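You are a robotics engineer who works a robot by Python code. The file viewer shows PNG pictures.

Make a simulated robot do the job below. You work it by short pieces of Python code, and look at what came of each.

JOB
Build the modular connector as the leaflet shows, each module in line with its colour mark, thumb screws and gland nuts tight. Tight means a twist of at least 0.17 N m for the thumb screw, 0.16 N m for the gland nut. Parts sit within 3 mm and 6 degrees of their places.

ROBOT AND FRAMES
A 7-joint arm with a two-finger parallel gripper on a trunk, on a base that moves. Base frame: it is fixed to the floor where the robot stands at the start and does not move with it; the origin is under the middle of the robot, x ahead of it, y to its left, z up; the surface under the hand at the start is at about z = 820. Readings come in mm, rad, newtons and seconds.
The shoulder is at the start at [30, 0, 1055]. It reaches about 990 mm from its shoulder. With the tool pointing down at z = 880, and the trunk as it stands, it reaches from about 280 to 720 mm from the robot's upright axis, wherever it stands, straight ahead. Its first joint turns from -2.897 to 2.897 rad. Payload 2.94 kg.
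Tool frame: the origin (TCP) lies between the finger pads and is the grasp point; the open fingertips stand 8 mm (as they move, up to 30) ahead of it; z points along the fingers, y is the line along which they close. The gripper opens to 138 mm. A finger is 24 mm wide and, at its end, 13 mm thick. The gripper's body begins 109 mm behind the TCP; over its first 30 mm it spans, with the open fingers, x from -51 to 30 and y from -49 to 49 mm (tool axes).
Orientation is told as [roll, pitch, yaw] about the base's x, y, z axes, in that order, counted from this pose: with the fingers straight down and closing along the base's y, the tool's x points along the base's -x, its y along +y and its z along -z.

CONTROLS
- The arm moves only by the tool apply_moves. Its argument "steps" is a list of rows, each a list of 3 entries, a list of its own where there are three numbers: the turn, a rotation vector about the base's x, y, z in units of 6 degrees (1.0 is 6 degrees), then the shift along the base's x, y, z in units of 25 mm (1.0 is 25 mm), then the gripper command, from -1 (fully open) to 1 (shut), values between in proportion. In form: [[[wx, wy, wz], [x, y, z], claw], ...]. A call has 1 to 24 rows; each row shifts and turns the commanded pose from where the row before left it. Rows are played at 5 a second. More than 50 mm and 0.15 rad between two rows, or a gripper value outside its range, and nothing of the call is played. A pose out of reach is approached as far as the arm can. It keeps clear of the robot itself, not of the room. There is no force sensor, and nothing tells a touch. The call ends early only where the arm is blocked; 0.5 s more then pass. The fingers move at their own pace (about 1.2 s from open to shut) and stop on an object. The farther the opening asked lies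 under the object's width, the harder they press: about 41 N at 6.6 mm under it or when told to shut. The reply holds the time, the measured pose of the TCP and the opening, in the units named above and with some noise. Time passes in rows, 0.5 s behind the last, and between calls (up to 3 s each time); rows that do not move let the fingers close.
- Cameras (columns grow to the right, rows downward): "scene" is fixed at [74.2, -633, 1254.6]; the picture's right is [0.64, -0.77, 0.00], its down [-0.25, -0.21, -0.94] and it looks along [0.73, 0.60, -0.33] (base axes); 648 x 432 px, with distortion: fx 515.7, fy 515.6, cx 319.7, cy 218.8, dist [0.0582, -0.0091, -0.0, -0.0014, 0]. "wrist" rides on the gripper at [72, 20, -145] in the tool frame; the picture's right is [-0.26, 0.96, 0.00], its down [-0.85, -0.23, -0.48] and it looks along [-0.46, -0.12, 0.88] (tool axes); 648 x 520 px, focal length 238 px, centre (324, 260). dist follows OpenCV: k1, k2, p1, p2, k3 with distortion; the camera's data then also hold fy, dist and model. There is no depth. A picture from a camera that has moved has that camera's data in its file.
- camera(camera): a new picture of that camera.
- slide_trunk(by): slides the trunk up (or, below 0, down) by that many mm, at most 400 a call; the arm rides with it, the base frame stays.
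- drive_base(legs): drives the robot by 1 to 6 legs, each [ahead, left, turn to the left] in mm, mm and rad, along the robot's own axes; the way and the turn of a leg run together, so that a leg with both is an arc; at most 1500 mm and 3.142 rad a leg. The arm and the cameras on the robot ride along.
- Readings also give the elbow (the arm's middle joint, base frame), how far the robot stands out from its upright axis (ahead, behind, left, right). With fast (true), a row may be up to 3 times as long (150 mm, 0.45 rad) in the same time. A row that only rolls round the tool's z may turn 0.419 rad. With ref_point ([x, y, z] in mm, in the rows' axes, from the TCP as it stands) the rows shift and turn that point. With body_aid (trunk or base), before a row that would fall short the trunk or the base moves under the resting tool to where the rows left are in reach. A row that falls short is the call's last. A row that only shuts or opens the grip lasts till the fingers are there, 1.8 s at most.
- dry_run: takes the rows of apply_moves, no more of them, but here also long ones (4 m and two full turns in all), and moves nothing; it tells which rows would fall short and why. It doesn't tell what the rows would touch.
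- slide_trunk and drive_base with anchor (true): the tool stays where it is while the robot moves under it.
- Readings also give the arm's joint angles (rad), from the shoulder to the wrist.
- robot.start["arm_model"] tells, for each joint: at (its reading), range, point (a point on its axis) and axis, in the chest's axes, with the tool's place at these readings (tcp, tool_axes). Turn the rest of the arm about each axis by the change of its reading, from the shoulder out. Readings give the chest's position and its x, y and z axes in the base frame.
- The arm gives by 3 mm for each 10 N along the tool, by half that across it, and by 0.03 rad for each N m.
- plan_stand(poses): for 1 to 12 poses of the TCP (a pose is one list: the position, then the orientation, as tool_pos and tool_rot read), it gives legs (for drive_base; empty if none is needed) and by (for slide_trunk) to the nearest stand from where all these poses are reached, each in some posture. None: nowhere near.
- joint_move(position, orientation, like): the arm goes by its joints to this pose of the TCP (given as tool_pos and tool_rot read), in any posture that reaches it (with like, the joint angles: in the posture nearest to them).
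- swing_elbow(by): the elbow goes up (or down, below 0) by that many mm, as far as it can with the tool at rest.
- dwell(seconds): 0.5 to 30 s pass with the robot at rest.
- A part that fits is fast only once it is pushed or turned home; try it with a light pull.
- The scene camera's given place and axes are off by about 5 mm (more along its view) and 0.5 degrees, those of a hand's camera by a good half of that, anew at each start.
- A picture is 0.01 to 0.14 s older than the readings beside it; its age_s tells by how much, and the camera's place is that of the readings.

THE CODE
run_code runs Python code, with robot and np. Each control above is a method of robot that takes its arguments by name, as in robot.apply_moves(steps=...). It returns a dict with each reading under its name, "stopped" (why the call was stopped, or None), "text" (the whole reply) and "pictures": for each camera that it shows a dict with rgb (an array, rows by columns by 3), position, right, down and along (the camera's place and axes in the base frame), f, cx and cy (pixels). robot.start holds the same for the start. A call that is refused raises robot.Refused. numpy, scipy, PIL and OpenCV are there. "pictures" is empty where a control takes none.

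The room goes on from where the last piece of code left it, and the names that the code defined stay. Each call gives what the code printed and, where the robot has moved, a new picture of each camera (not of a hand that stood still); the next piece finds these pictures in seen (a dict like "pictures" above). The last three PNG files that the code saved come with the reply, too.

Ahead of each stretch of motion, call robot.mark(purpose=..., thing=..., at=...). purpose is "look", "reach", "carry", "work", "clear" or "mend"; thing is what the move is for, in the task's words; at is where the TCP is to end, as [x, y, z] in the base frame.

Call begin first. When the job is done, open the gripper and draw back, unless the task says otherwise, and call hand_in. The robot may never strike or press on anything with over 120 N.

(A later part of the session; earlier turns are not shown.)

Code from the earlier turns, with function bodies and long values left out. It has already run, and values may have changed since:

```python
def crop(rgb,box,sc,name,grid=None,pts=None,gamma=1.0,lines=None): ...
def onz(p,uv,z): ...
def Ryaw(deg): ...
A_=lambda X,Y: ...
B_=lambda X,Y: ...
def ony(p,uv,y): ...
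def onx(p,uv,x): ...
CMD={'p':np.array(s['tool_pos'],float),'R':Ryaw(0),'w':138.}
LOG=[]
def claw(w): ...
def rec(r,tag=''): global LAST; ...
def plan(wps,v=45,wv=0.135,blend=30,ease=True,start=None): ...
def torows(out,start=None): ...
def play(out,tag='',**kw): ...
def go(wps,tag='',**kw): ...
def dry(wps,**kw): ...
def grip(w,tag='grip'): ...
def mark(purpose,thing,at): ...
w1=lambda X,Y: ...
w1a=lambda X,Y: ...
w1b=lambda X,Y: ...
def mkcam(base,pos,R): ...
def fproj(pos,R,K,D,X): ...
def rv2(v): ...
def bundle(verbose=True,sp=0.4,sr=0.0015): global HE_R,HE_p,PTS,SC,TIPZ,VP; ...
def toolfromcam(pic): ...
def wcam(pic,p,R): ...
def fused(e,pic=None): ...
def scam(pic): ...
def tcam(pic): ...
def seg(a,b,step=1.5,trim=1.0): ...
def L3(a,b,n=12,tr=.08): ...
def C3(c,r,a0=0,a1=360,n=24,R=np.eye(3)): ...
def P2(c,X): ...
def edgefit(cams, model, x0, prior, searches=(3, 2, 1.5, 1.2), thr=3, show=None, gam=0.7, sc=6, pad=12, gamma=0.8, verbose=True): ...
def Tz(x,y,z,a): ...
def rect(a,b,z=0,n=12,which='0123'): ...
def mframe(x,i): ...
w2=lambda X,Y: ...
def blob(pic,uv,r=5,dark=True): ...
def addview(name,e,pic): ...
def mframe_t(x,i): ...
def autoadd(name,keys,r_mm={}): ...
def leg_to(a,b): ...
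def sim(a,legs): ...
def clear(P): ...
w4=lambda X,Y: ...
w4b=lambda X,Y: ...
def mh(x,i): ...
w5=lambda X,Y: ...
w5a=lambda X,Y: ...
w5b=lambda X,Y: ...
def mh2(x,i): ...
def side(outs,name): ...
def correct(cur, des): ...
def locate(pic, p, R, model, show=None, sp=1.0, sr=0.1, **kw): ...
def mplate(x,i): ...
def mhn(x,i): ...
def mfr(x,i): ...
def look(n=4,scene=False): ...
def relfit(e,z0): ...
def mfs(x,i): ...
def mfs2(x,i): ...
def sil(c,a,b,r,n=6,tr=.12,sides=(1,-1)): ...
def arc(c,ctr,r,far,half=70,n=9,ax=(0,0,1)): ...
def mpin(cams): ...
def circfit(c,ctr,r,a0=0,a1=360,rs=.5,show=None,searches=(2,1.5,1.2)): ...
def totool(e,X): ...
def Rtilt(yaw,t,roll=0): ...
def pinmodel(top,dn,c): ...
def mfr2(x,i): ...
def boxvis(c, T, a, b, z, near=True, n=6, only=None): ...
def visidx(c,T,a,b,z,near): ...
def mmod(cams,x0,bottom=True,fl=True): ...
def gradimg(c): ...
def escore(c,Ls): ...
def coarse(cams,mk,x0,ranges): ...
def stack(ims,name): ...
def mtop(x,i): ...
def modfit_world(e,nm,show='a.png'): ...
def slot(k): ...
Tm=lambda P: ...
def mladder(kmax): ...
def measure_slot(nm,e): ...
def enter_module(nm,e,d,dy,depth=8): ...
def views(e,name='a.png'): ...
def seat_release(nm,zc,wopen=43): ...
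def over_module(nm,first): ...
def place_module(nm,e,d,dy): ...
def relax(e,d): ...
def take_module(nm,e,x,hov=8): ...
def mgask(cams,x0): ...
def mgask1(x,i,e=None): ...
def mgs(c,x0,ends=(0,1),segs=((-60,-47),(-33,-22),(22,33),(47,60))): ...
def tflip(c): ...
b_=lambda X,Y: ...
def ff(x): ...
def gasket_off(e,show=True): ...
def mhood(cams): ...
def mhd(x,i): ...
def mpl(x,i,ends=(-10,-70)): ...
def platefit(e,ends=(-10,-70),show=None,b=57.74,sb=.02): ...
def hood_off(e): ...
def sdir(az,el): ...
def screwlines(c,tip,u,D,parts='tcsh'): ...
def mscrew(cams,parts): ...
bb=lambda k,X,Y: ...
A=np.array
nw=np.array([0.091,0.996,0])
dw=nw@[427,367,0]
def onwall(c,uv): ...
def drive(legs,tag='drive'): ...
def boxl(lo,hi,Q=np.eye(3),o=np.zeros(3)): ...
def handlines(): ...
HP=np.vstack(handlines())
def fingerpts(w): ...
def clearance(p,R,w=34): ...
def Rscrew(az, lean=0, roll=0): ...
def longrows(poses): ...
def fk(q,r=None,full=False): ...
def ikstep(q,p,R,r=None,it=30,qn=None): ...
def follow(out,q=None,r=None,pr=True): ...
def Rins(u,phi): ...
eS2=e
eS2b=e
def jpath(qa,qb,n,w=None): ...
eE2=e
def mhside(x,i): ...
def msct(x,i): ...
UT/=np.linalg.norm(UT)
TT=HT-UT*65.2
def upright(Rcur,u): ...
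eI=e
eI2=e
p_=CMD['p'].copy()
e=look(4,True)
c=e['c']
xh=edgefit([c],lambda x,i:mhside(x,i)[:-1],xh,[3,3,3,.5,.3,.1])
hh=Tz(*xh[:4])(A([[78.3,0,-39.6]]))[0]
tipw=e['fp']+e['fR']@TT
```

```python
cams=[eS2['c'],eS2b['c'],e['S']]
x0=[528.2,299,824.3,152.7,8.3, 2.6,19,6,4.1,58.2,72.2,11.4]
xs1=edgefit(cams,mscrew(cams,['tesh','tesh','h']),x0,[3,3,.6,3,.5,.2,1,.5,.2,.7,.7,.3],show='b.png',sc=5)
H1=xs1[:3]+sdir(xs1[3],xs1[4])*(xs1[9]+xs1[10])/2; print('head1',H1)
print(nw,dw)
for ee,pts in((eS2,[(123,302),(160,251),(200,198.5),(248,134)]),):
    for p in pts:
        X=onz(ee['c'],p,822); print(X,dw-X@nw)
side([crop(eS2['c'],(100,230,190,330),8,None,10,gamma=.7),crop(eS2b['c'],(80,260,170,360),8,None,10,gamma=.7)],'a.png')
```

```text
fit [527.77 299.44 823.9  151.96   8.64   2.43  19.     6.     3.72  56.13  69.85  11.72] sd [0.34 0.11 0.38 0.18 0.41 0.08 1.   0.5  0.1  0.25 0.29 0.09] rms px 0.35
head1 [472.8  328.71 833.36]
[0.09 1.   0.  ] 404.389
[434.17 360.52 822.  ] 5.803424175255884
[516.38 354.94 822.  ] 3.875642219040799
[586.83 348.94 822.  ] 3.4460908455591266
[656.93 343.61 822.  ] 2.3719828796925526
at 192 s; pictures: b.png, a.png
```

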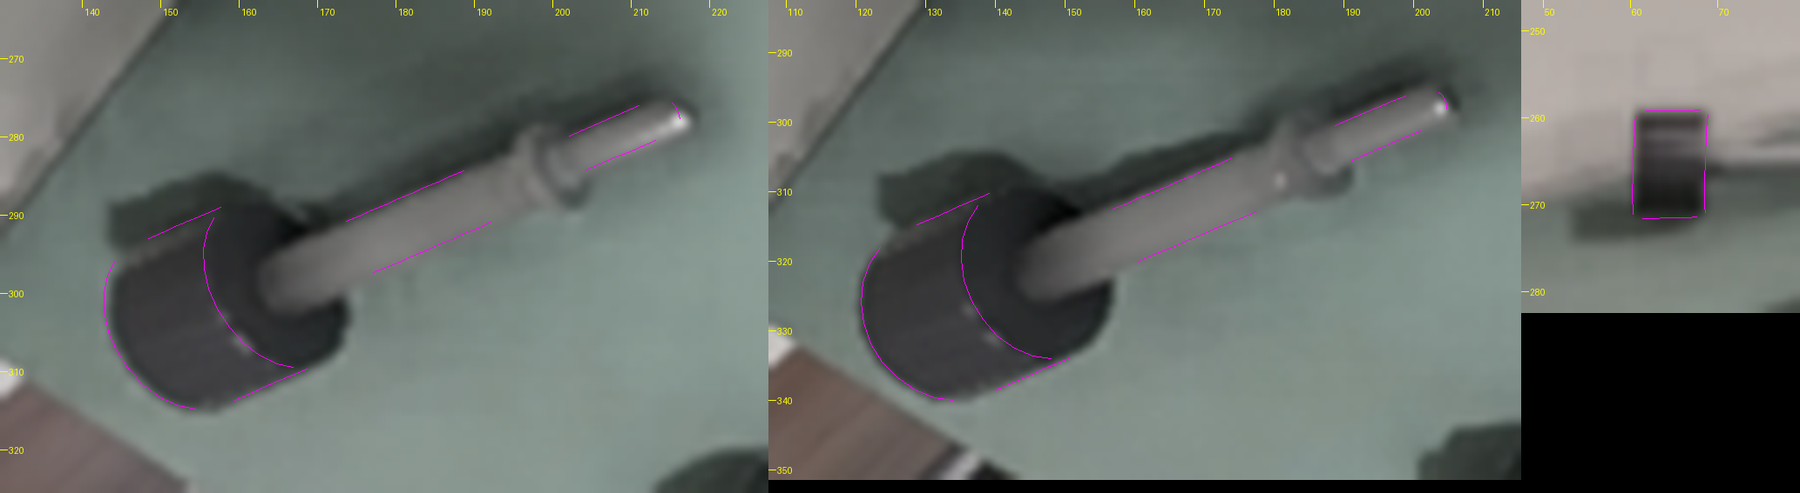

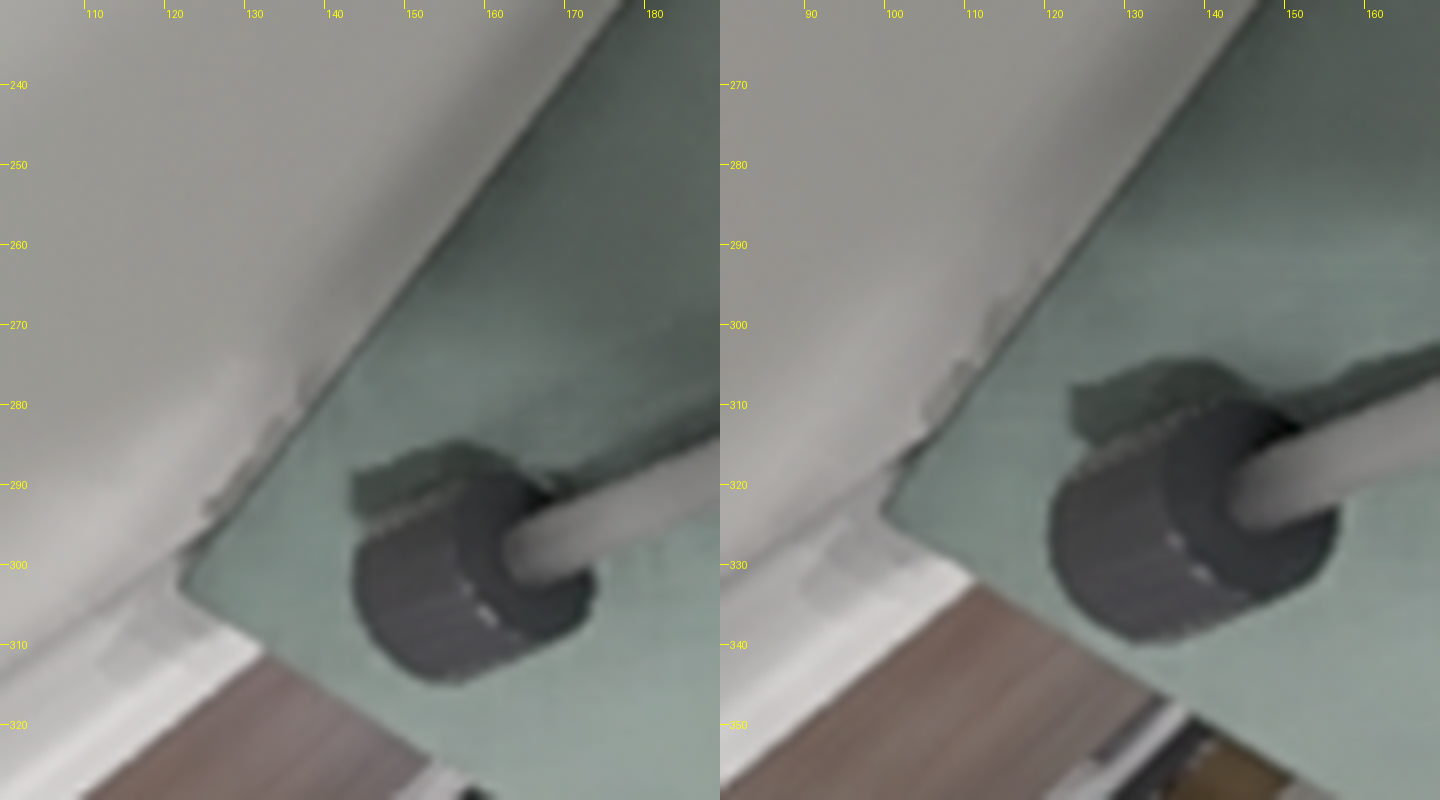

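```python
H1=A([472.3,327.6,833.4]); AZ1=153
print(HP.shape,HP.min(0),HP.max(0))
for lean in(-4,-10):
  for roll in(-10,-13,-16,-20):
    for hz in (22,):
        R=Rscrew(AZ1,lean,roll); p=H1-R@A([-4,0,hz])
        X=HP@R.T+p; F=fingerpts(30)@R.T+p
        i=(dw-X@nw).argmin(); j=(dw-F@nw).argmin()
        print(lean,roll,hz,clearance(p,R,30),'hand',(dw-X@nw).min().round(0),HP[i],'finger',fingerpts(30)[j],'u',(R.T@sdir(AZ1,8.3)).round(3))
crop(eE2['c'],(335,210,400,290),12,'a.png',10,gamma=.9)
crop(eE2['S'],(375,165,420,195),24,'b.png',10,gamma=.9)
```

```text
(244, 3) [ -51.37  -51.76 -324.  ] [ 103.83   51.84 -109.  ]
-4 -10 22 [ -3. -10. 200.  -0.] hand -3.0 [  95.44   39.5  -159.49] finger [15. 38. -2.] u [ 1.    0.03 -0.07]
-4 -13 22 [ -0.  -0. 203.  -2.] hand 7.0 [  95.44   39.5  -159.49] finger [15. 38. -2.] u [ 1.    0.03 -0.07]
-4 -16 22 [  1.   9. 205.  -3.] hand 16.0 [  95.44   39.5  -159.49] finger [15. 38. -2.] u [ 1.    0.04 -0.07]
-4 -20 22 [  3.  20. 210.  -5.] hand 25.0 [  30.   49. -109.] finger [12.  28.  29.5] u [ 1.    0.05 -0.07]
-10 -10 22 [ -1.  -1. 181.  -1.] hand 6.0 [  95.44   39.5  -159.49] finger [15. 38. -2.] u [1.   0.03 0.03]
-10 -13 22 [  1.   9. 183.  -2.] hand 15.0 [  30.   49. -109.] finger [15. 38. -2.] u [1.   0.03 0.03]
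-10 -16 22 [  3.  18. 186.  -4.] hand 22.0 [  30.   49. -109.] finger [12.  28.  29.5] u [1.   0.04 0.04]
-10 -20 22 [  3.  29. 190.  -5.] hand 31.0 [  30.   49. -109.] finger [12.  28.  29.5] u [1.   0.05 0.04]
at 192 s; pictures: a.png, b.png
```

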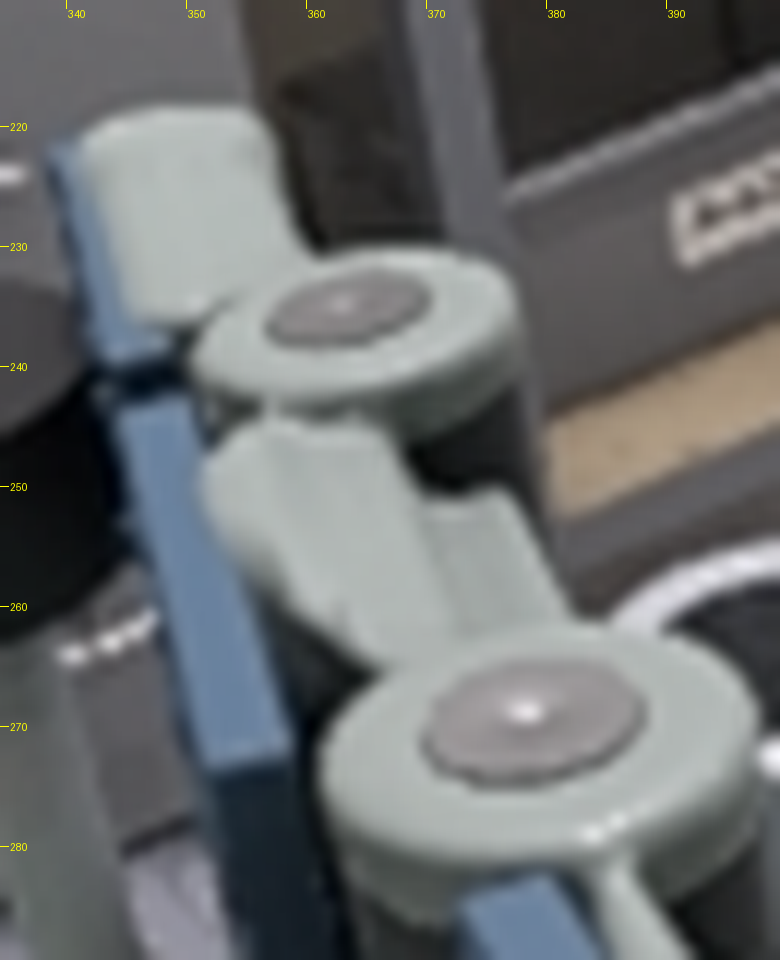

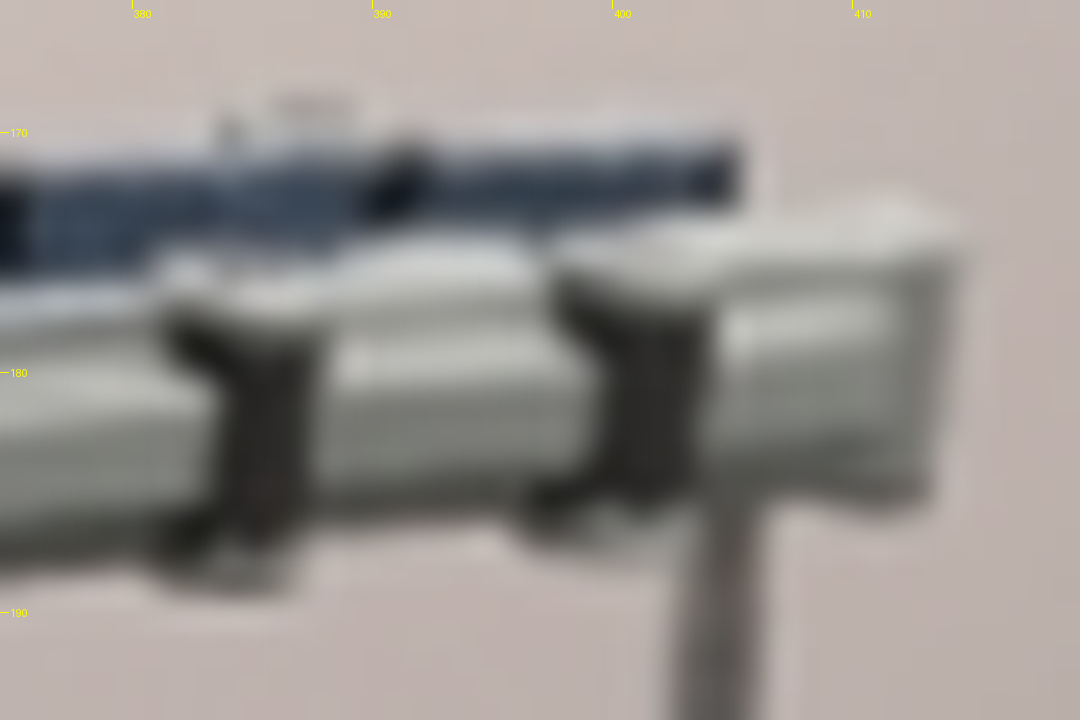

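```python
side([crop(eS2['c'],(0,260,150,420),6,None,10,gamma=.9),crop(eS2b['c'],(0,280,150,440),6,None,10,gamma=.9)],'a.png')
crop(eS2['S'],(0,80,90,330),4,'b.png',10,gamma=.9)
print(eS2['c']['position'],eS2b['c']['position'])
```

```text
[ 686.83  285.62 1033.87] [ 688.17  288.63 1000.01]
at 192 s; pictures: a.png, b.png
```

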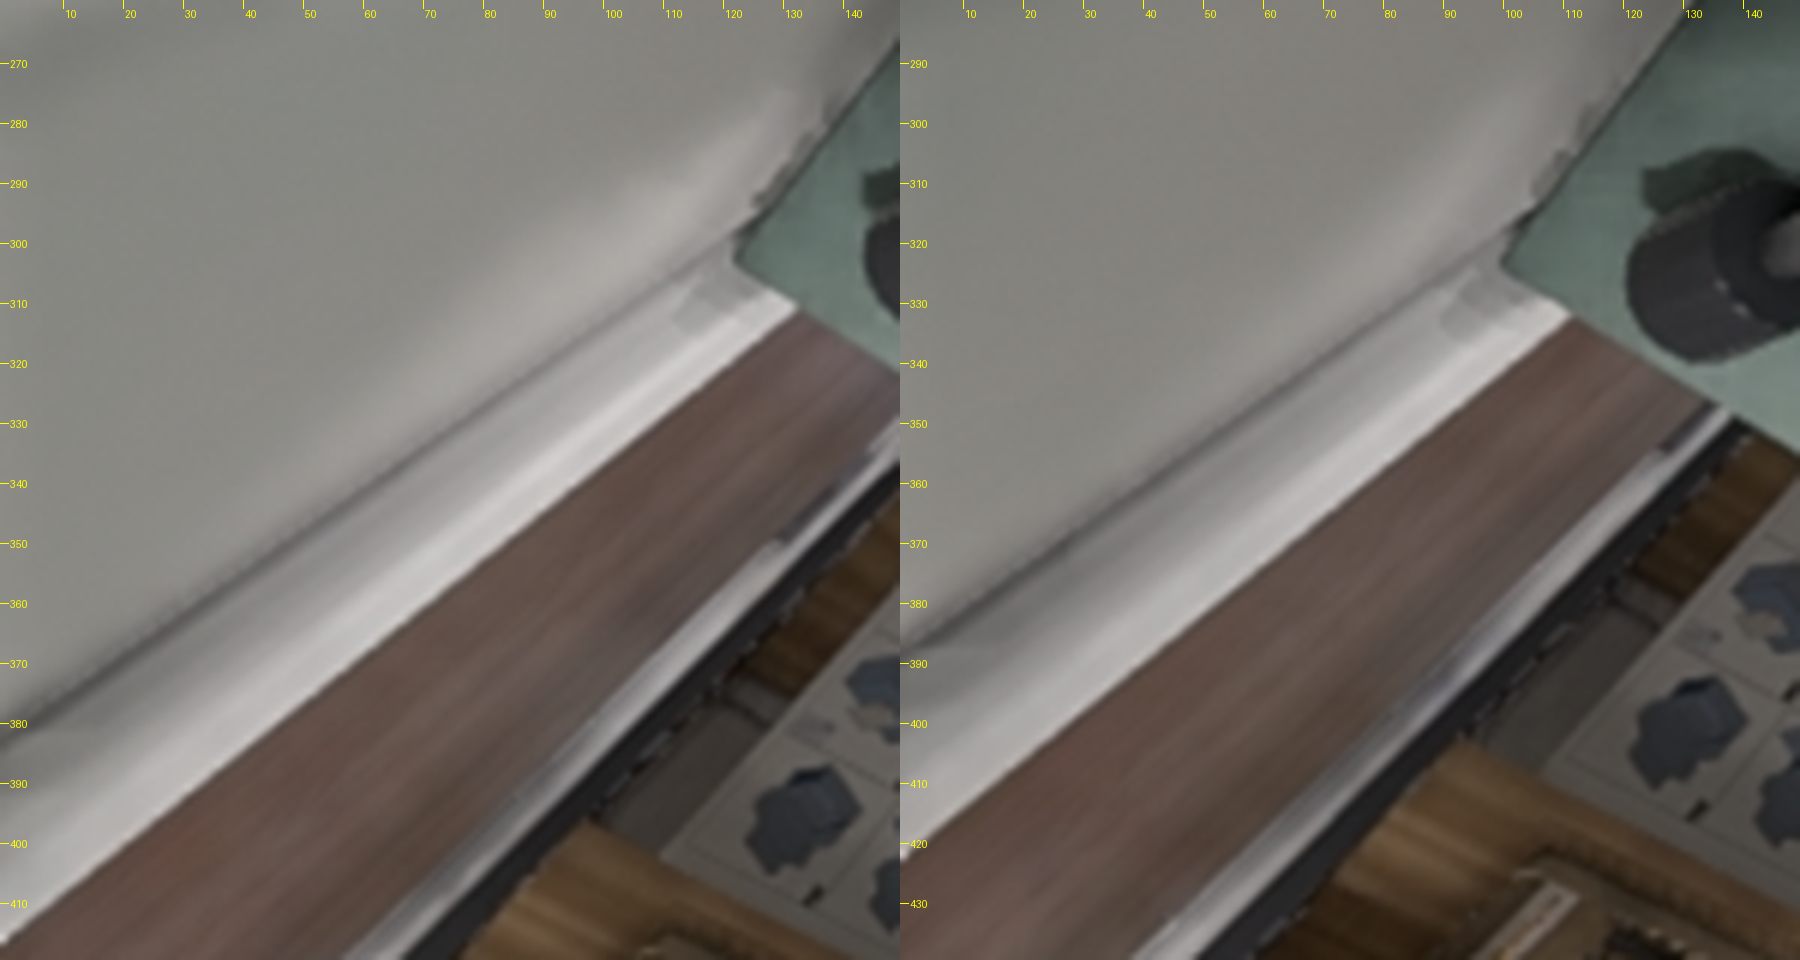

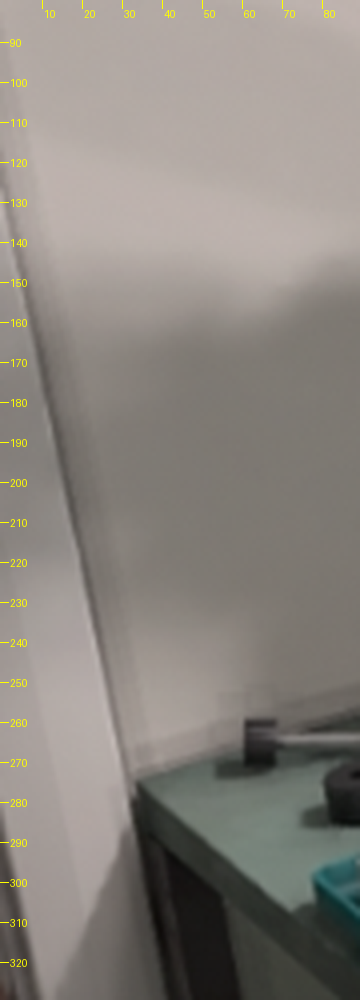

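```python
for ee,pts in((eS2,[(2,383),(60,341.5),(120,299.5)]),(eS2b,[(2,387),(50,353),(100,318.5)])):
    for p in pts:
        print([ (X.round(1),round(dw-X@nw,1)) for X in [onx(ee['c'],p,428)]])
for p in[(10,165),(20,218),(32,275)]:
    print(ony(eS2['S'],p,358))
for ee,pts in((eS2,[(2,415),(60,368),(131,311)]),):
    for p in pts:
        print([ (X.round(1),round(dw-X@nw,1)) for X in [onx(ee['c'],p,360)]])
print(ony(eS2['S'],(5,300),365),ony(eS2['S'],(9,325),365))
```

```text
[(array([428. , 366. , 920.3]), np.float64(0.9))]
[(array([428. , 366.5, 880.2]), np.float64(0.4))]
[(array([428. , 366.5, 815.9]), np.float64(0.5))]
[(array([428. , 367.8, 890.6]), np.float64(-0.9))]
[(array([428. , 367.8, 859.6]), np.float64(-0.9))]
[(array([428. , 367. , 814.3]), np.float64(-0.1))]
[ 426.23  358.   1033.21]
[424.38 358.   935.87]
[424.89 358.   822.2 ]
[(array([360. , 365.5, 909.4]), np.float64(7.6))]
[(array([360. , 365.9, 861.9]), np.float64(7.2))]
[(array([360. , 366.2, 766. ]), np.float64(6.9))]
[376.01 365.   787.95] [373.67 365.   736.7 ]
at 192 s; pictures: none, as the robot has not moved
```

```python
def Rscrew2(az,lean,roll,el=8.3): return rv2(np.radians(roll)*sdir(az,el))@Rtilt(az-180,lean)
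R1=Rscrew2(AZ1,-9,-13); HT1=A([-3.5,0,23]); p1=H1-R1@HT1
print(R1.T@sdir(AZ1,8.3),clearance(p1,R1,29),p1,R1[:,2])
q0=A(e['r']['joint angles'])
st=dict(p=CMD['p']+[0,0,2.5],R=CMD['R'],w=34)
b1=st['p']-CMD['R'][:,2]*22+[0,0,10]; b2=st['p']-CMD['R'][:,2]*70+[0,0,40]
qa=follow(plan([(b1,None,None),(b2,None,None)],start=st),q0,pr=False)[-1,:7]
pre1=p1-R1[:,2]*34+[0,-6,0]; pre2=p1-R1[:,2]*85+[5,-40,0]
mid=A([640,40,975.]); Rm=Rscrew2(110,-5,-3)
qm,er=ikstep([-0.4,0.8,-0.4,1.6,0.5,0.95,1.7],mid,Rm,it=100); print(qa,qm,er)
wps=[(b1,None,None,25),(b2,None,None)]+jpath(qa,qm,8)[1:]+[(pre2,R1,29),(pre1,None,None,20)]
o=plan(wps,start=st); print(len(o))
for p,R,w in o: print(p.round(0),R[:,2].round(2),round(w),clearance(p,R,w))
Q=follow(o,q0)
rows=torows(o); 
print(robot.dry_run(steps=longrows(o[1::2]+[o[-1],(p1,R1,29)]))['text'])
```

```text
[1.   0.   0.01] [  2.   5. 185.  -1.] [470.   322.96 856.08] [-0.03  0.27 -0.96]
[-0.12  1.22 -0.18  1.29  0.91 -0.96  2.77] [-0.19  0.68 -0.35  1.58  0.4   0.92  1.16] 1.2552286523976576e-06
33
[974. -81. 946.] [ 0.91 -0.41 -0.06] 34 [257. 999. 104.  80.]
[953. -71. 960.] [ 0.91 -0.41 -0.06] 34 [250. 999. 105.  95.]
[926. -58. 979.] [ 0.92 -0.4  -0.07] 34 [241. 999. 108. 113.]
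[917. -44. 982.] [ 0.93 -0.36 -0.11] 34 [240. 999. 115. 119.]
[917. -32. 977.] [ 0.94 -0.3  -0.17] 34 [243. 999. 118. 117.]
[917. -19. 972.] [ 0.94 -0.25 -0.24] 34 [245. 999. 122. 117.]
[917.  -7. 967.] [ 0.93 -0.2  -0.32] 34 [244. 999. 122. 116.]
[915.   5. 962.] [ 0.91 -0.16 -0.39] 34 [244. 999. 120. 107.]
[908.  16. 957.] [ 0.88 -0.11 -0.45] 34 [243. 999. 110. 100.]
[900.  25. 953.] [ 0.85 -0.07 -0.52] 34 [241. 999. 100.  93.]
[888.  34. 949.] [ 0.81 -0.03 -0.58] 34 [235. 999.  92.  88.]
[875.  41. 946.] [ 0.77 -0.   -0.64] 34 [225. 999.  84.  83.]
[860.  47. 943.] [ 0.72  0.03 -0.69] 34 [217. 999.  78.  80.]
[842.  51. 942.] [ 0.66  0.06 -0.75] 34 [210. 999.  75.  78.]
[823.  55. 941.] [ 0.6   0.08 -0.8 ] 34 [205. 999.  74.  77.]
[803.  57. 941.] [ 0.53  0.09 -0.84] 34 [201. 999.  75.  78.]
[781.  57. 942.] [ 0.46  0.11 -0.88] 34 [200. 999.  79.  80.]
[757.  57. 945.] [ 0.39  0.11 -0.91] 34 [200. 999.  86.  84.]
[732.  55. 949.] [ 0.31  0.12 -0.94] 34 [203. 999.  95.  90.]
[707.  52. 955.] [ 0.23  0.12 -0.97] 34 [207. 999. 105.  97.]
[680.  47. 962.] [ 0.14  0.11 -0.98] 34 [214. 999. 111. 107.]
[652.  44. 970.] [ 0.06  0.11 -0.99] 34 [216. 999. 120. 116.]
[625.  61. 971.] [ 0.02  0.12 -0.99] 33 [204. 999. 119. 118.]
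[599.  95. 966.] [ 0.02  0.15 -0.99] 32 [179. 999. 116. 112.]
[573. 130. 960.] [ 0.01  0.17 -0.98] 31 [155. 999. 121. 105.]
[548. 166. 954.] [ 0.    0.2  -0.98] 30 [132. 999. 136.  98.]
[522. 201. 948.] [-0.01  0.23 -0.97] 30 [109. 999. 149.  92.]
[496. 236. 942.] [-0.02  0.25 -0.97] 29 [ 86.  91. 160.  85.]
[479. 263. 933.] [-0.03  0.27 -0.96] 29 [ 61.  64. 174.  75.]
[475. 278. 919.] [-0.03  0.27 -0.96] 29 [ 46.  50. 178.  62.]
[473. 292. 905.] [-0.03  0.27 -0.96] 29 [ 32.  36. 179.  48.]
[472. 303. 893.] [-0.03  0.27 -0.96] 29 [ 21.  25. 181.  36.]
[471. 308. 889.] [-0.03  0.27 -0.96] 29 [ 17.  20. 181.  31.]
[[-0.02  1.44 -0.17  0.91  0.95 -0.84  2.65  0.  ]
 [-0.06  1.35 -0.18  1.07  0.92 -0.89  2.71  0.  ]
 [-0.1   1.24 -0.18  1.25  0.9  -0.93  2.75  0.  ]
 [-0.12  1.19 -0.19  1.33  0.86 -0.88  2.72  0.  ]
 [-0.13  1.15 -0.2   1.36  0.82 -0.79  2.66  0.  ]
 [-0.14  1.12 -0.21  1.38  0.78 -0.69  2.58  0.  ]
 [-0.14  1.1  -0.23  1.38  0.77 -0.58  2.49  0.  ]
 [-0.15  1.08 -0.25  1.38  0.76 -0.47  2.41  0.  ]
 [-0.16  1.05 -0.27  1.39  0.71 -0.37  2.34  0.  ]
 [-0.17  1.03 -0.28  1.4   0.67 -0.28  2.28  0.  ]
 [-0.17  1.   -0.28  1.42  0.6  -0.18  2.23  0.  ]
 [-0.16  0.97 -0.27  1.43  0.53 -0.09  2.18  0.  ]
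 [-0.15  0.94 -0.26  1.44  0.47 -0.01  2.12  0.  ]
 [-0.13  0.9  -0.23  1.46  0.4   0.08  2.06  0.  ]
 [-0.11  0.87 -0.2   1.47  0.34  0.17  1.99  0.  ]
 [-0.08  0.84 -0.16  1.49  0.29  0.26  1.92  0.  ]
 [-0.05  0.81 -0.12  1.5   0.24  0.35  1.84  0.  ]
 [-0.03  0.78 -0.09  1.52  0.2   0.44  1.76  0.  ]
 [ 0.    0.75 -0.05  1.53  0.17  0.54  1.67  0.  ]
 [ 0.03  0.72 -0.02  1.54  0.14  0.63  1.59  0.  ]
 [ 0.06  0.69  0.01  1.56  0.12  0.73  1.5   0.  ]
 [ 0.08  0.66  0.04  1.58  0.1   0.82  1.42  0.  ]
 [ 0.07  0.63  0.08  1.63  0.09  0.84  1.34  0.  ]
 [ 0.05  0.6   0.13  1.7   0.09  0.78  1.29  0.  ]
 [ 0.03  0.59  0.18  1.77  0.09  0.72  1.23  0.  ]
 [-0.    0.58  0.23  1.81  0.09  0.67  1.18  0.  ]
 [-0.03  0.59  0.28  1.84  0.08  0.62  1.13  0.  ]
 [-0.07  0.6   0.33  1.86  0.08  0.58  1.09  0.  ]
 [-0.11  0.63  0.35  1.86  0.06  0.55  1.08  0.  ]
 [-0.14  0.67  0.34  1.84  0.05  0.53  1.1   0.  ]
 [-0.18  0.71  0.33  1.81  0.04  0.51  1.12  0.  ]
 [-0.21  0.74  0.32  1.79  0.04  0.49  1.14  0.  ]
 [-0.22  0.76  0.32  1.78  0.04  0.49  1.15  0.  ]]
every row is in reach
at 192 s; pictures: scene, wrist
```

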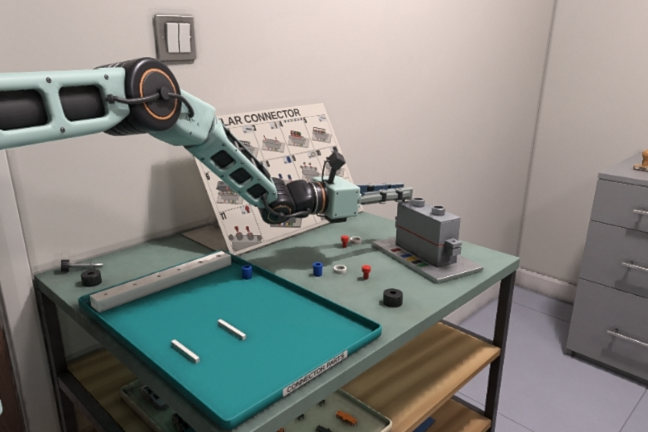

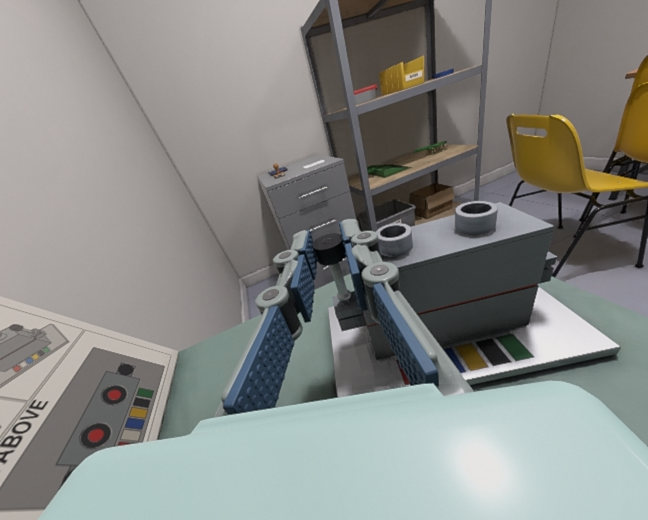

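```python
mark('clear','thumb screw',b2)
e=play([(st['p'],st['R'],12),(st['p'],st['R'],34)],'rel s2'); e=look(4,True); c=e['c']
side([crop(c,(295,215,390,340),8,None,10,gamma=.8),crop(e['S'],(380,175,440,240),14,None,10)],'a.png')
```

```text
[93] rel s2 t=192.6 pos=[980.9 -86.1 944.6] rpy=[ -6.1  86.5 149.9] w=34.1 err=[ 0.3 -2.4  1.7] rerr(mrad)=[ 5.  2. -1.] q=[-0.01  1.45 -0.17  0.88  0.96 -0.82  2.64] 
   fused [981.18 -85.71 944.68] [ -5.08  86.5  150.86] f-err [ 0.6 -2.   1.8]
at 193 s; pictures: scene, wrist, a.png
```

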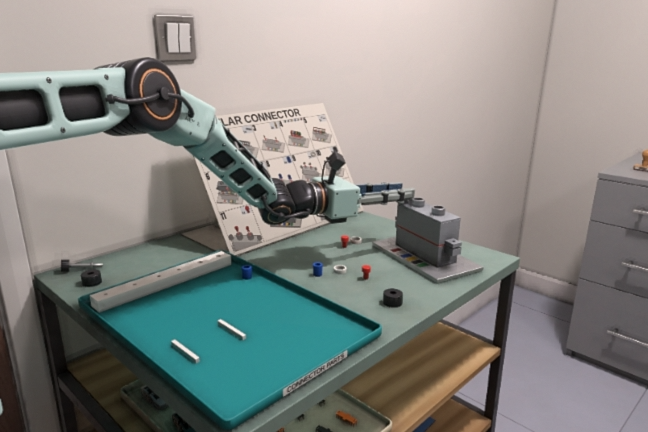

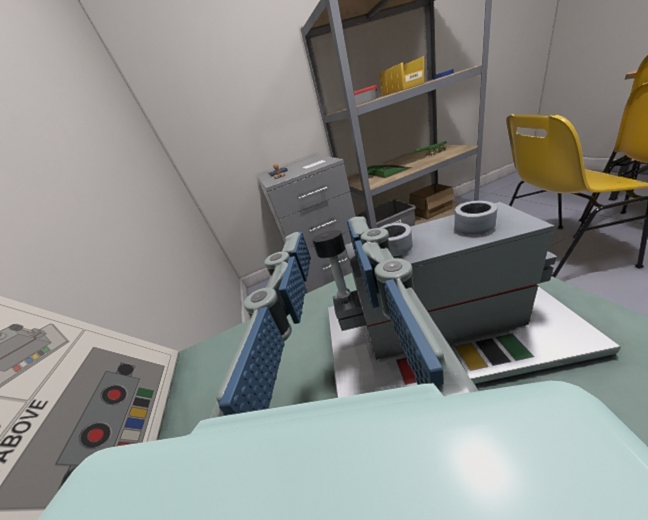

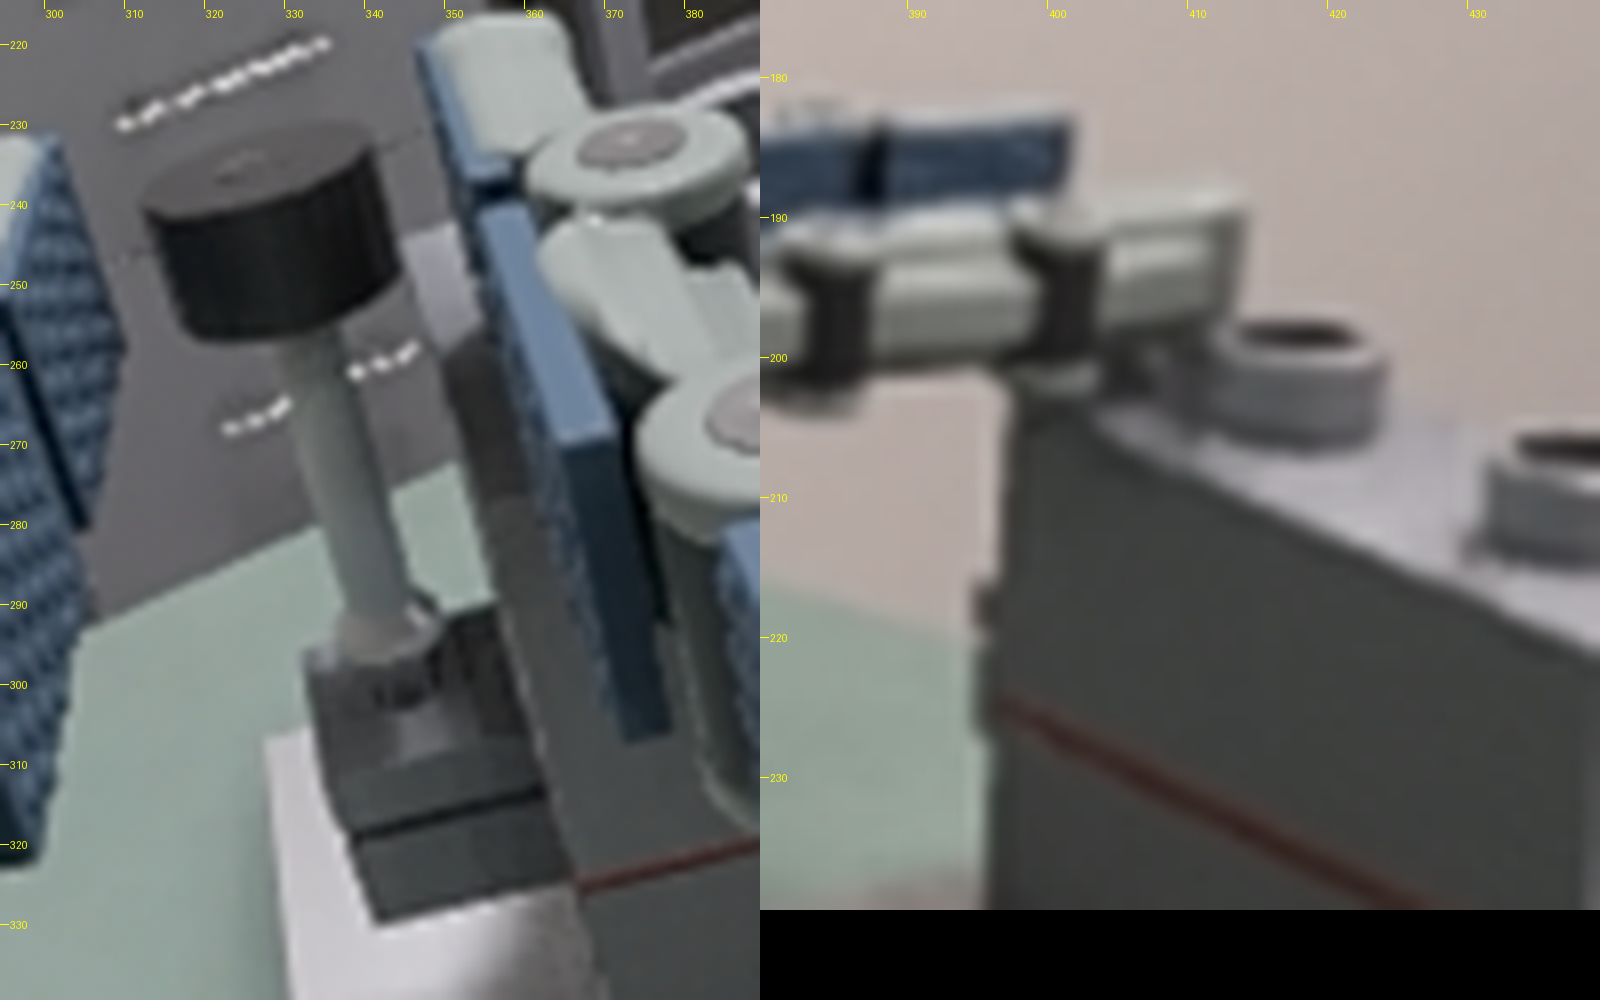

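```python
W0=e['W']['rgb'].copy(); e=look(4,True); c=e['c']; print(np.abs(e['W']['rgb'].astype(float)-W0)[225:300,305:350].mean())
def mstand(cams,base,parts):
    def m(x,i):
        c=cams[i]; u=A([x[3],x[4],1]);u/=np.linalg.norm(u); tip=A(x[:3])-u*6; P=lambda h:tip+u*h; L=[]
        if 's' in parts[i]: L+=sil(c,P(27),P(48),4.2,8)
        if 'c' in parts[i]: L+=[arc(c,P(18),6,False,70,7,ax=u)]
        if 'h' in parts[i]: L+=sil(c,P(59),P(71),11.4,5)+[arc(c,P(72.2),11.4,True,60,11,ax=u),arc(c,P(72.2),11.4,False,60,11,ax=u),arc(c,P(58.2),11.4,False,60,9,ax=u)]
        return L
    return m
xl=edgefit([c],mstand([c],None,['sch']),[1000.2,-94.1,880,.12,-.05],[.5,.5,.5,.1,.1],show='a.png',searches=(3,2,1.5))
print(np.degrees(np.hypot(xl[3],xl[4])))
eL2=e
```

```text
fused [981.18 -85.71 944.68] [ -5.08  86.5  150.86] f-err [ 0.6 -2.   1.8]
2.4983703703703704
fit [1000.03  -94.21  879.61    0.15   -0.06] sd [0.34 0.2  0.2  0.01 0.  ] rms px 0.29
9.171329847985236
at 193 s; pictures: a.png
```

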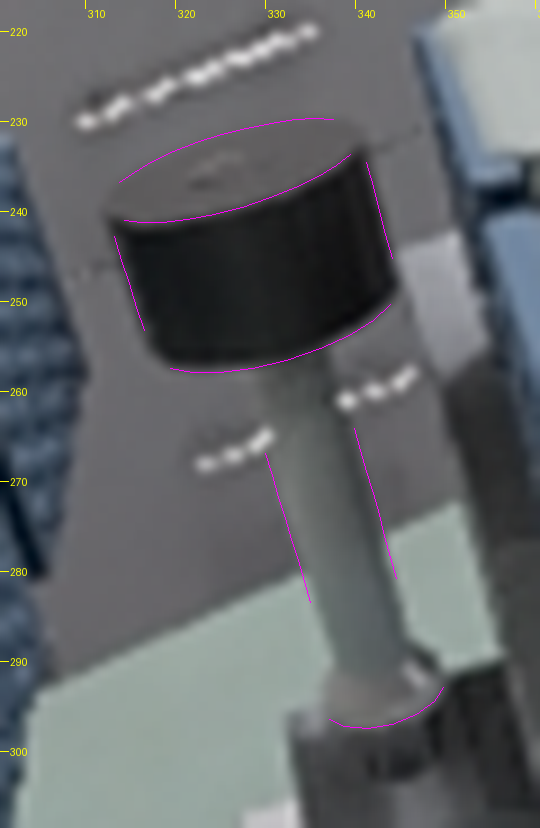

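```python
o=plan(wps)
mark('clear','thumb screw',b2)
e=play(o[:3],'back s2')
mark('reach','thumb screw',p1)
e=play(o[3:],'above s1'); e=look(4,True); c=e['c']
x0=np.r_[H1-sdir(AZ1,8.3)*65.2,AZ1,8.3, 2.6,19,6,4.1,58.2,72.2,11.4]
xs1=edgefit([c,e['S']],mscrew([c,e['S']],['tesh','h']),x0,[3,3,.6,3,.5,.2,1,.5,.2,.7,.7,.3],show='b.png',sc=8)
H1n=xs1[:3]+sdir(xs1[3],xs1[4])*(xs1[9]+xs1[10])/2; print('head1',H1n,totool(e,H1n))
crop(e['S'],(0,60,160,300),4,'a.png',10)
```

```text
[94] back s2 t=193.7 pos=[928.1 -58.8 980.7] rpy=[  7.2  85.8 163.9] w=34.1 err=[ 1.7 -1.2  1.9] rerr(mrad)=[6. 5. 2.] q=[-0.11  1.23 -0.19  1.26  0.9  -0.92  2.77] 
[95] above s1 t=199.0 pos=[521.7 197.5 949.1] rpy=[ 10.1   8.1 -38.7] w=29.1 err=[ 0.2 -3.3  1.2] rerr(mrad)=[-6. -9. -1.] q=[-0.08  0.57  0.22  1.85  0.14  0.62  1.1 ] 
[96] above s1 t=200.7 pos=[469.1 305.8 890.6] rpy=[ 13.    8.7 -27.3] w=29.1 err=[-2.1 -2.   1.8] rerr(mrad)=[-2. -4. -8.] q=[-0.26  0.74  0.28  1.79  0.08  0.48  1.13] 
   fused [469.87 305.88 889.98] [ 13.01   8.65 -27.35] f-err [-1.3 -1.9  1.2]
fit [530.37 296.44 823.94 151.45   7.55   1.07  19.     6.     4.23  59.23  73.04  11.56] sd [0.29 0.13 0.48 0.18 0.48 0.09 1.   0.5  0.07 0.41 0.36 0.11] rms px 0.28
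head1 [472.78 327.77 832.63] [-1.23  7.23 61.01]
at 201 s; pictures: scene, wrist, b.png, a.png
```

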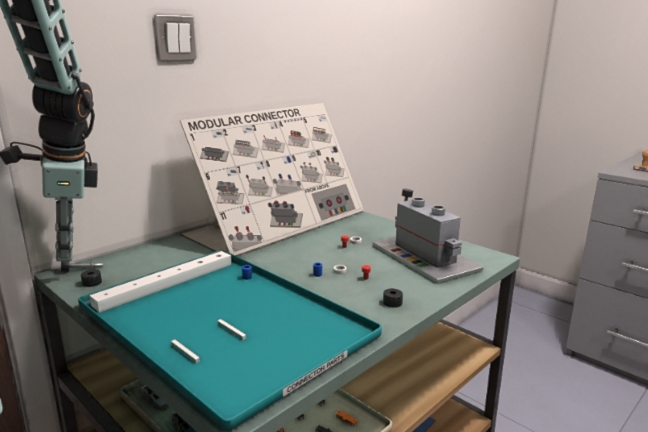

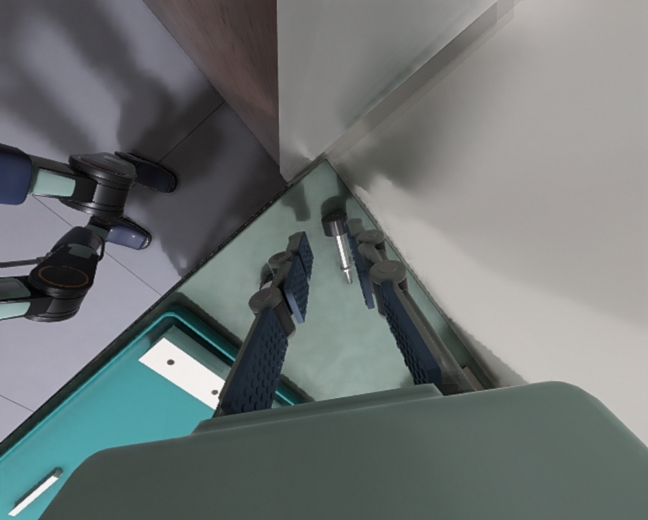

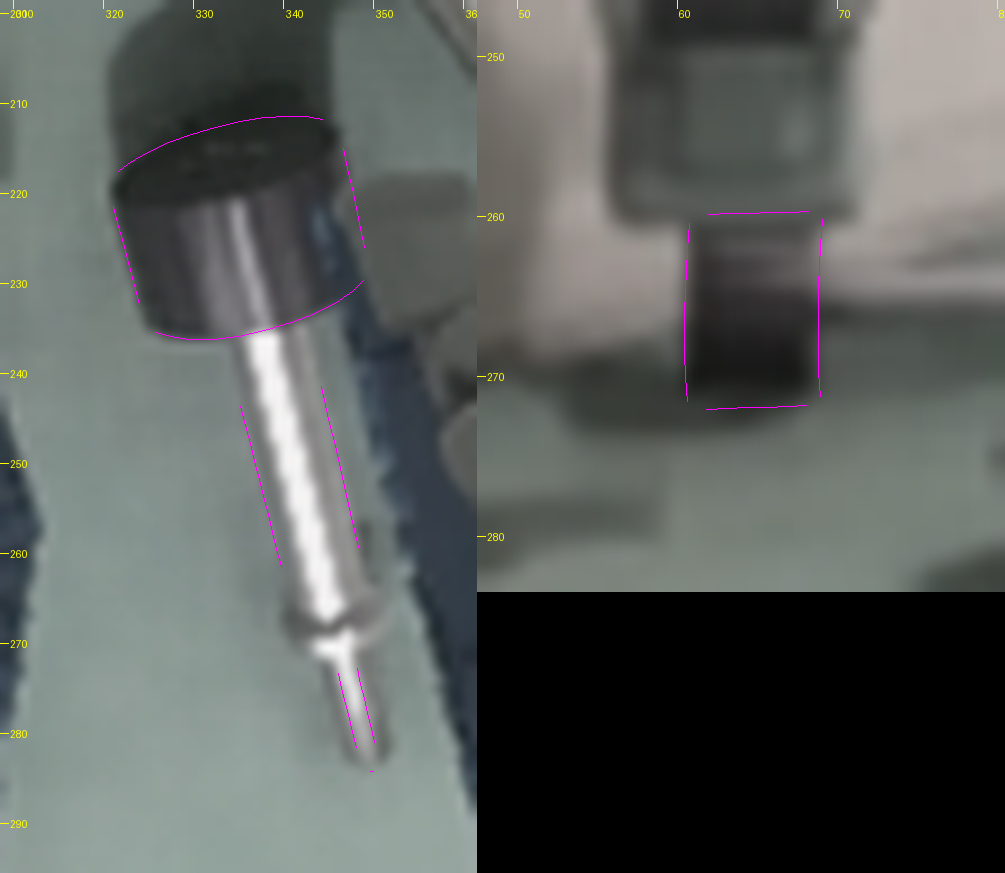

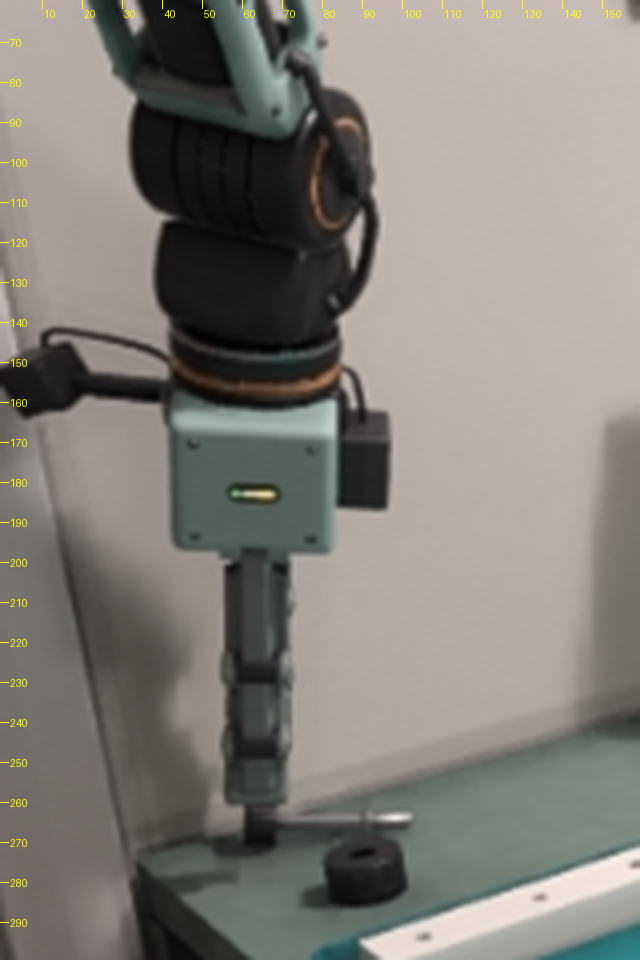

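```python
eS1=e
print(c['position'])
for p in[(497,3),(420,68),(345,133)]:
    print('corner',[onx(c,p,x).round(1) for x in(424,426,428)])
for p in[(277,5),(279,150)]:
    print('inner',[ony(c,p,y).round(1) for y in(360,364)])
H1=A([472.6,327.7,833.1]); AZ1=152
R1=Rscrew2(AZ1,-9,-13); p1=H1-R1@A([-3.5,0.5,23]); print(p1,clearance(p1,R1,29))
X=HP@R1.T+p1; k=X[:,0]<434; i=(dw-X[k]@nw).argmin(); print(X[k][i],HP[k][i],(dw-X[k]@nw).min(), 'cam centre',p1+R1@HE_p, dw-(p1+R1@HE_p)@nw)
crop(c,(260,0,540,260),4,'a.png',20,gamma=1)
```

```text
[ 418.12  315.16 1040.15]
corner [array([424. , 369.8, 988.8]), array([426. , 388.4, 971.3]), array([428. , 407. , 953.8])]
corner [array([424. , 370.9, 960.7]), array([426. , 389.9, 933.6]), array([428. , 408.9, 906.6])]
corner [array([424. , 367.4, 882.9]), array([426. , 385.1, 829.3]), array([428. , 402.9, 775.8])]
inner [array([376.1, 360. , 933.6]), array([372.3, 364. , 924.1])]
inner [array([376.4, 360. , 601.2]), array([372.7, 364. , 562.1])]
[469.97 322.67 855.67] [  2.   4. 186.  -2.]
[ 410.48  356.97 1032.84] [  95.44   39.5  -159.49] 11.495295967061168 cam centre [ 419.07  331.97 1006.13] 35.61196237081981
at 201 s; pictures: a.png
```

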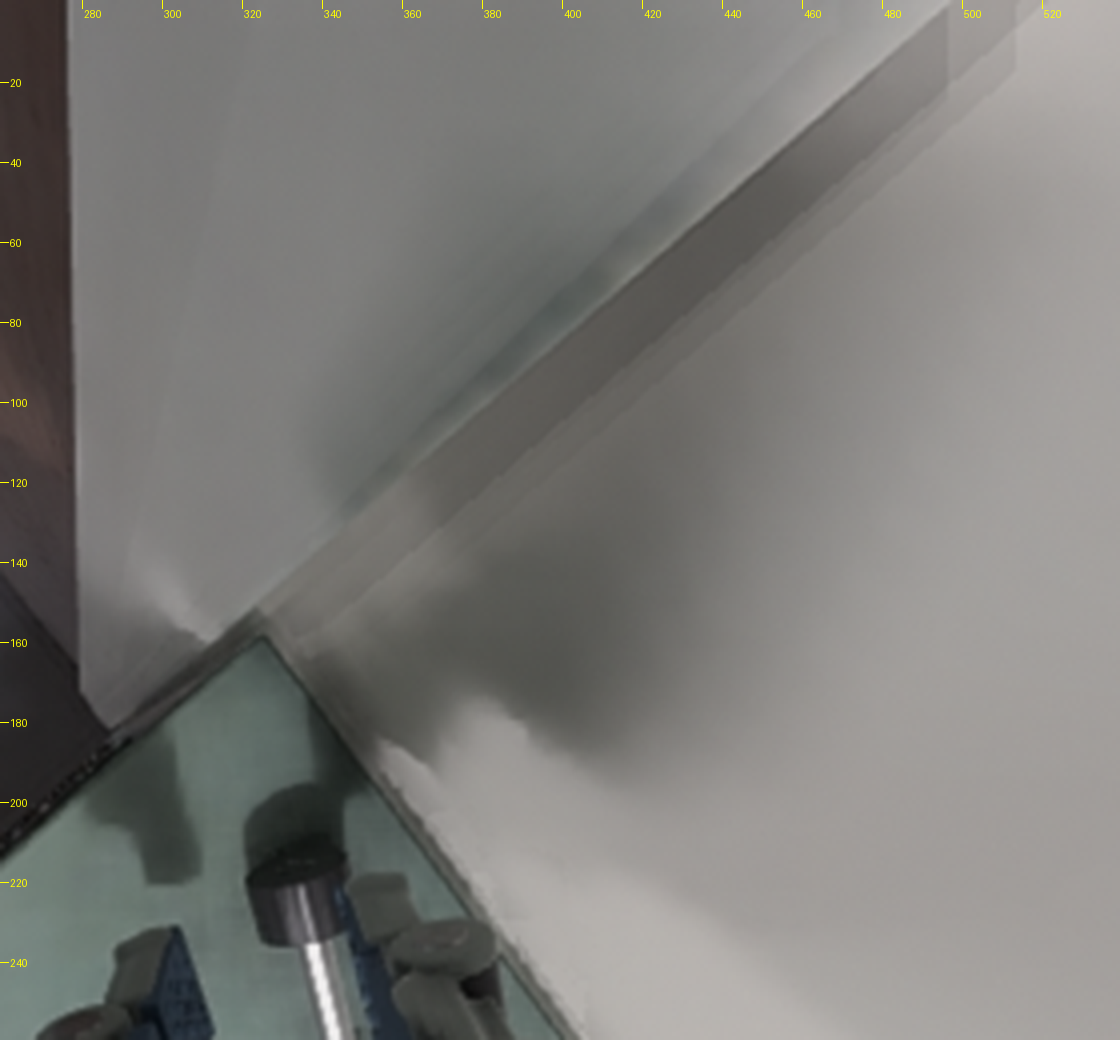

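```python
print([ (X.round(0),round(dw-X@nw,1)) for X in [onz(c,p,0) for p in[(279.3,172),(288,183)]]])
def cambox(ee,a=14,b=14,d0=-2,d1=-30):
    L=[]; V=A([[sx*a,sy*b,d] for sx in(-1,1) for sy in(-1,1) for d in(d0,d1)])
    Vt=V@HE_R.T+HE_p if abs(HE_R[2,2]-.88)<.05 else None
    return Vt
print(HE_R)
Vt=cambox(None); print(Vt)
E=[(0,1),(2,3),(4,5),(6,7),(0,2),(1,3),(4,6),(5,7),(0,4),(1,5),(2,6),(3,7)]
ims=[]
for ee in(LOG[84],eE2,eS1,eS2):
    U=P2(ee['S'],Vt@ee['fR'].T+ee['fp']); m=U.mean(0)
    ims.append(crop(ee['S'],(max(0,m[0]-22),m[1]-22,max(0,m[0]-22)+44,m[1]+22),10,None,10,lines=[U[list(k)] for k in E],gamma=.7))
side(ims,'a.png')
```

```text
[(array([375., 362.,   0.]), np.float64(9.8)), (array([429., 356.,   0.]), np.float64(11.1))]
[[-0.26  0.96  0.  ]
 [-0.85 -0.23 -0.48]
 [-0.46 -0.13  0.88]]
[[  62.4    32.65 -134.33]
 [  62.39   46.03 -158.93]
 [  89.42   26.2  -137.86]
 [  89.41   39.59 -162.45]
 [  55.06    8.91 -147.24]
 [  55.04   22.29 -171.84]
 [  82.08    2.47 -150.77]
 [  82.06   15.85 -175.36]]
at 201 s; pictures: a.png
```

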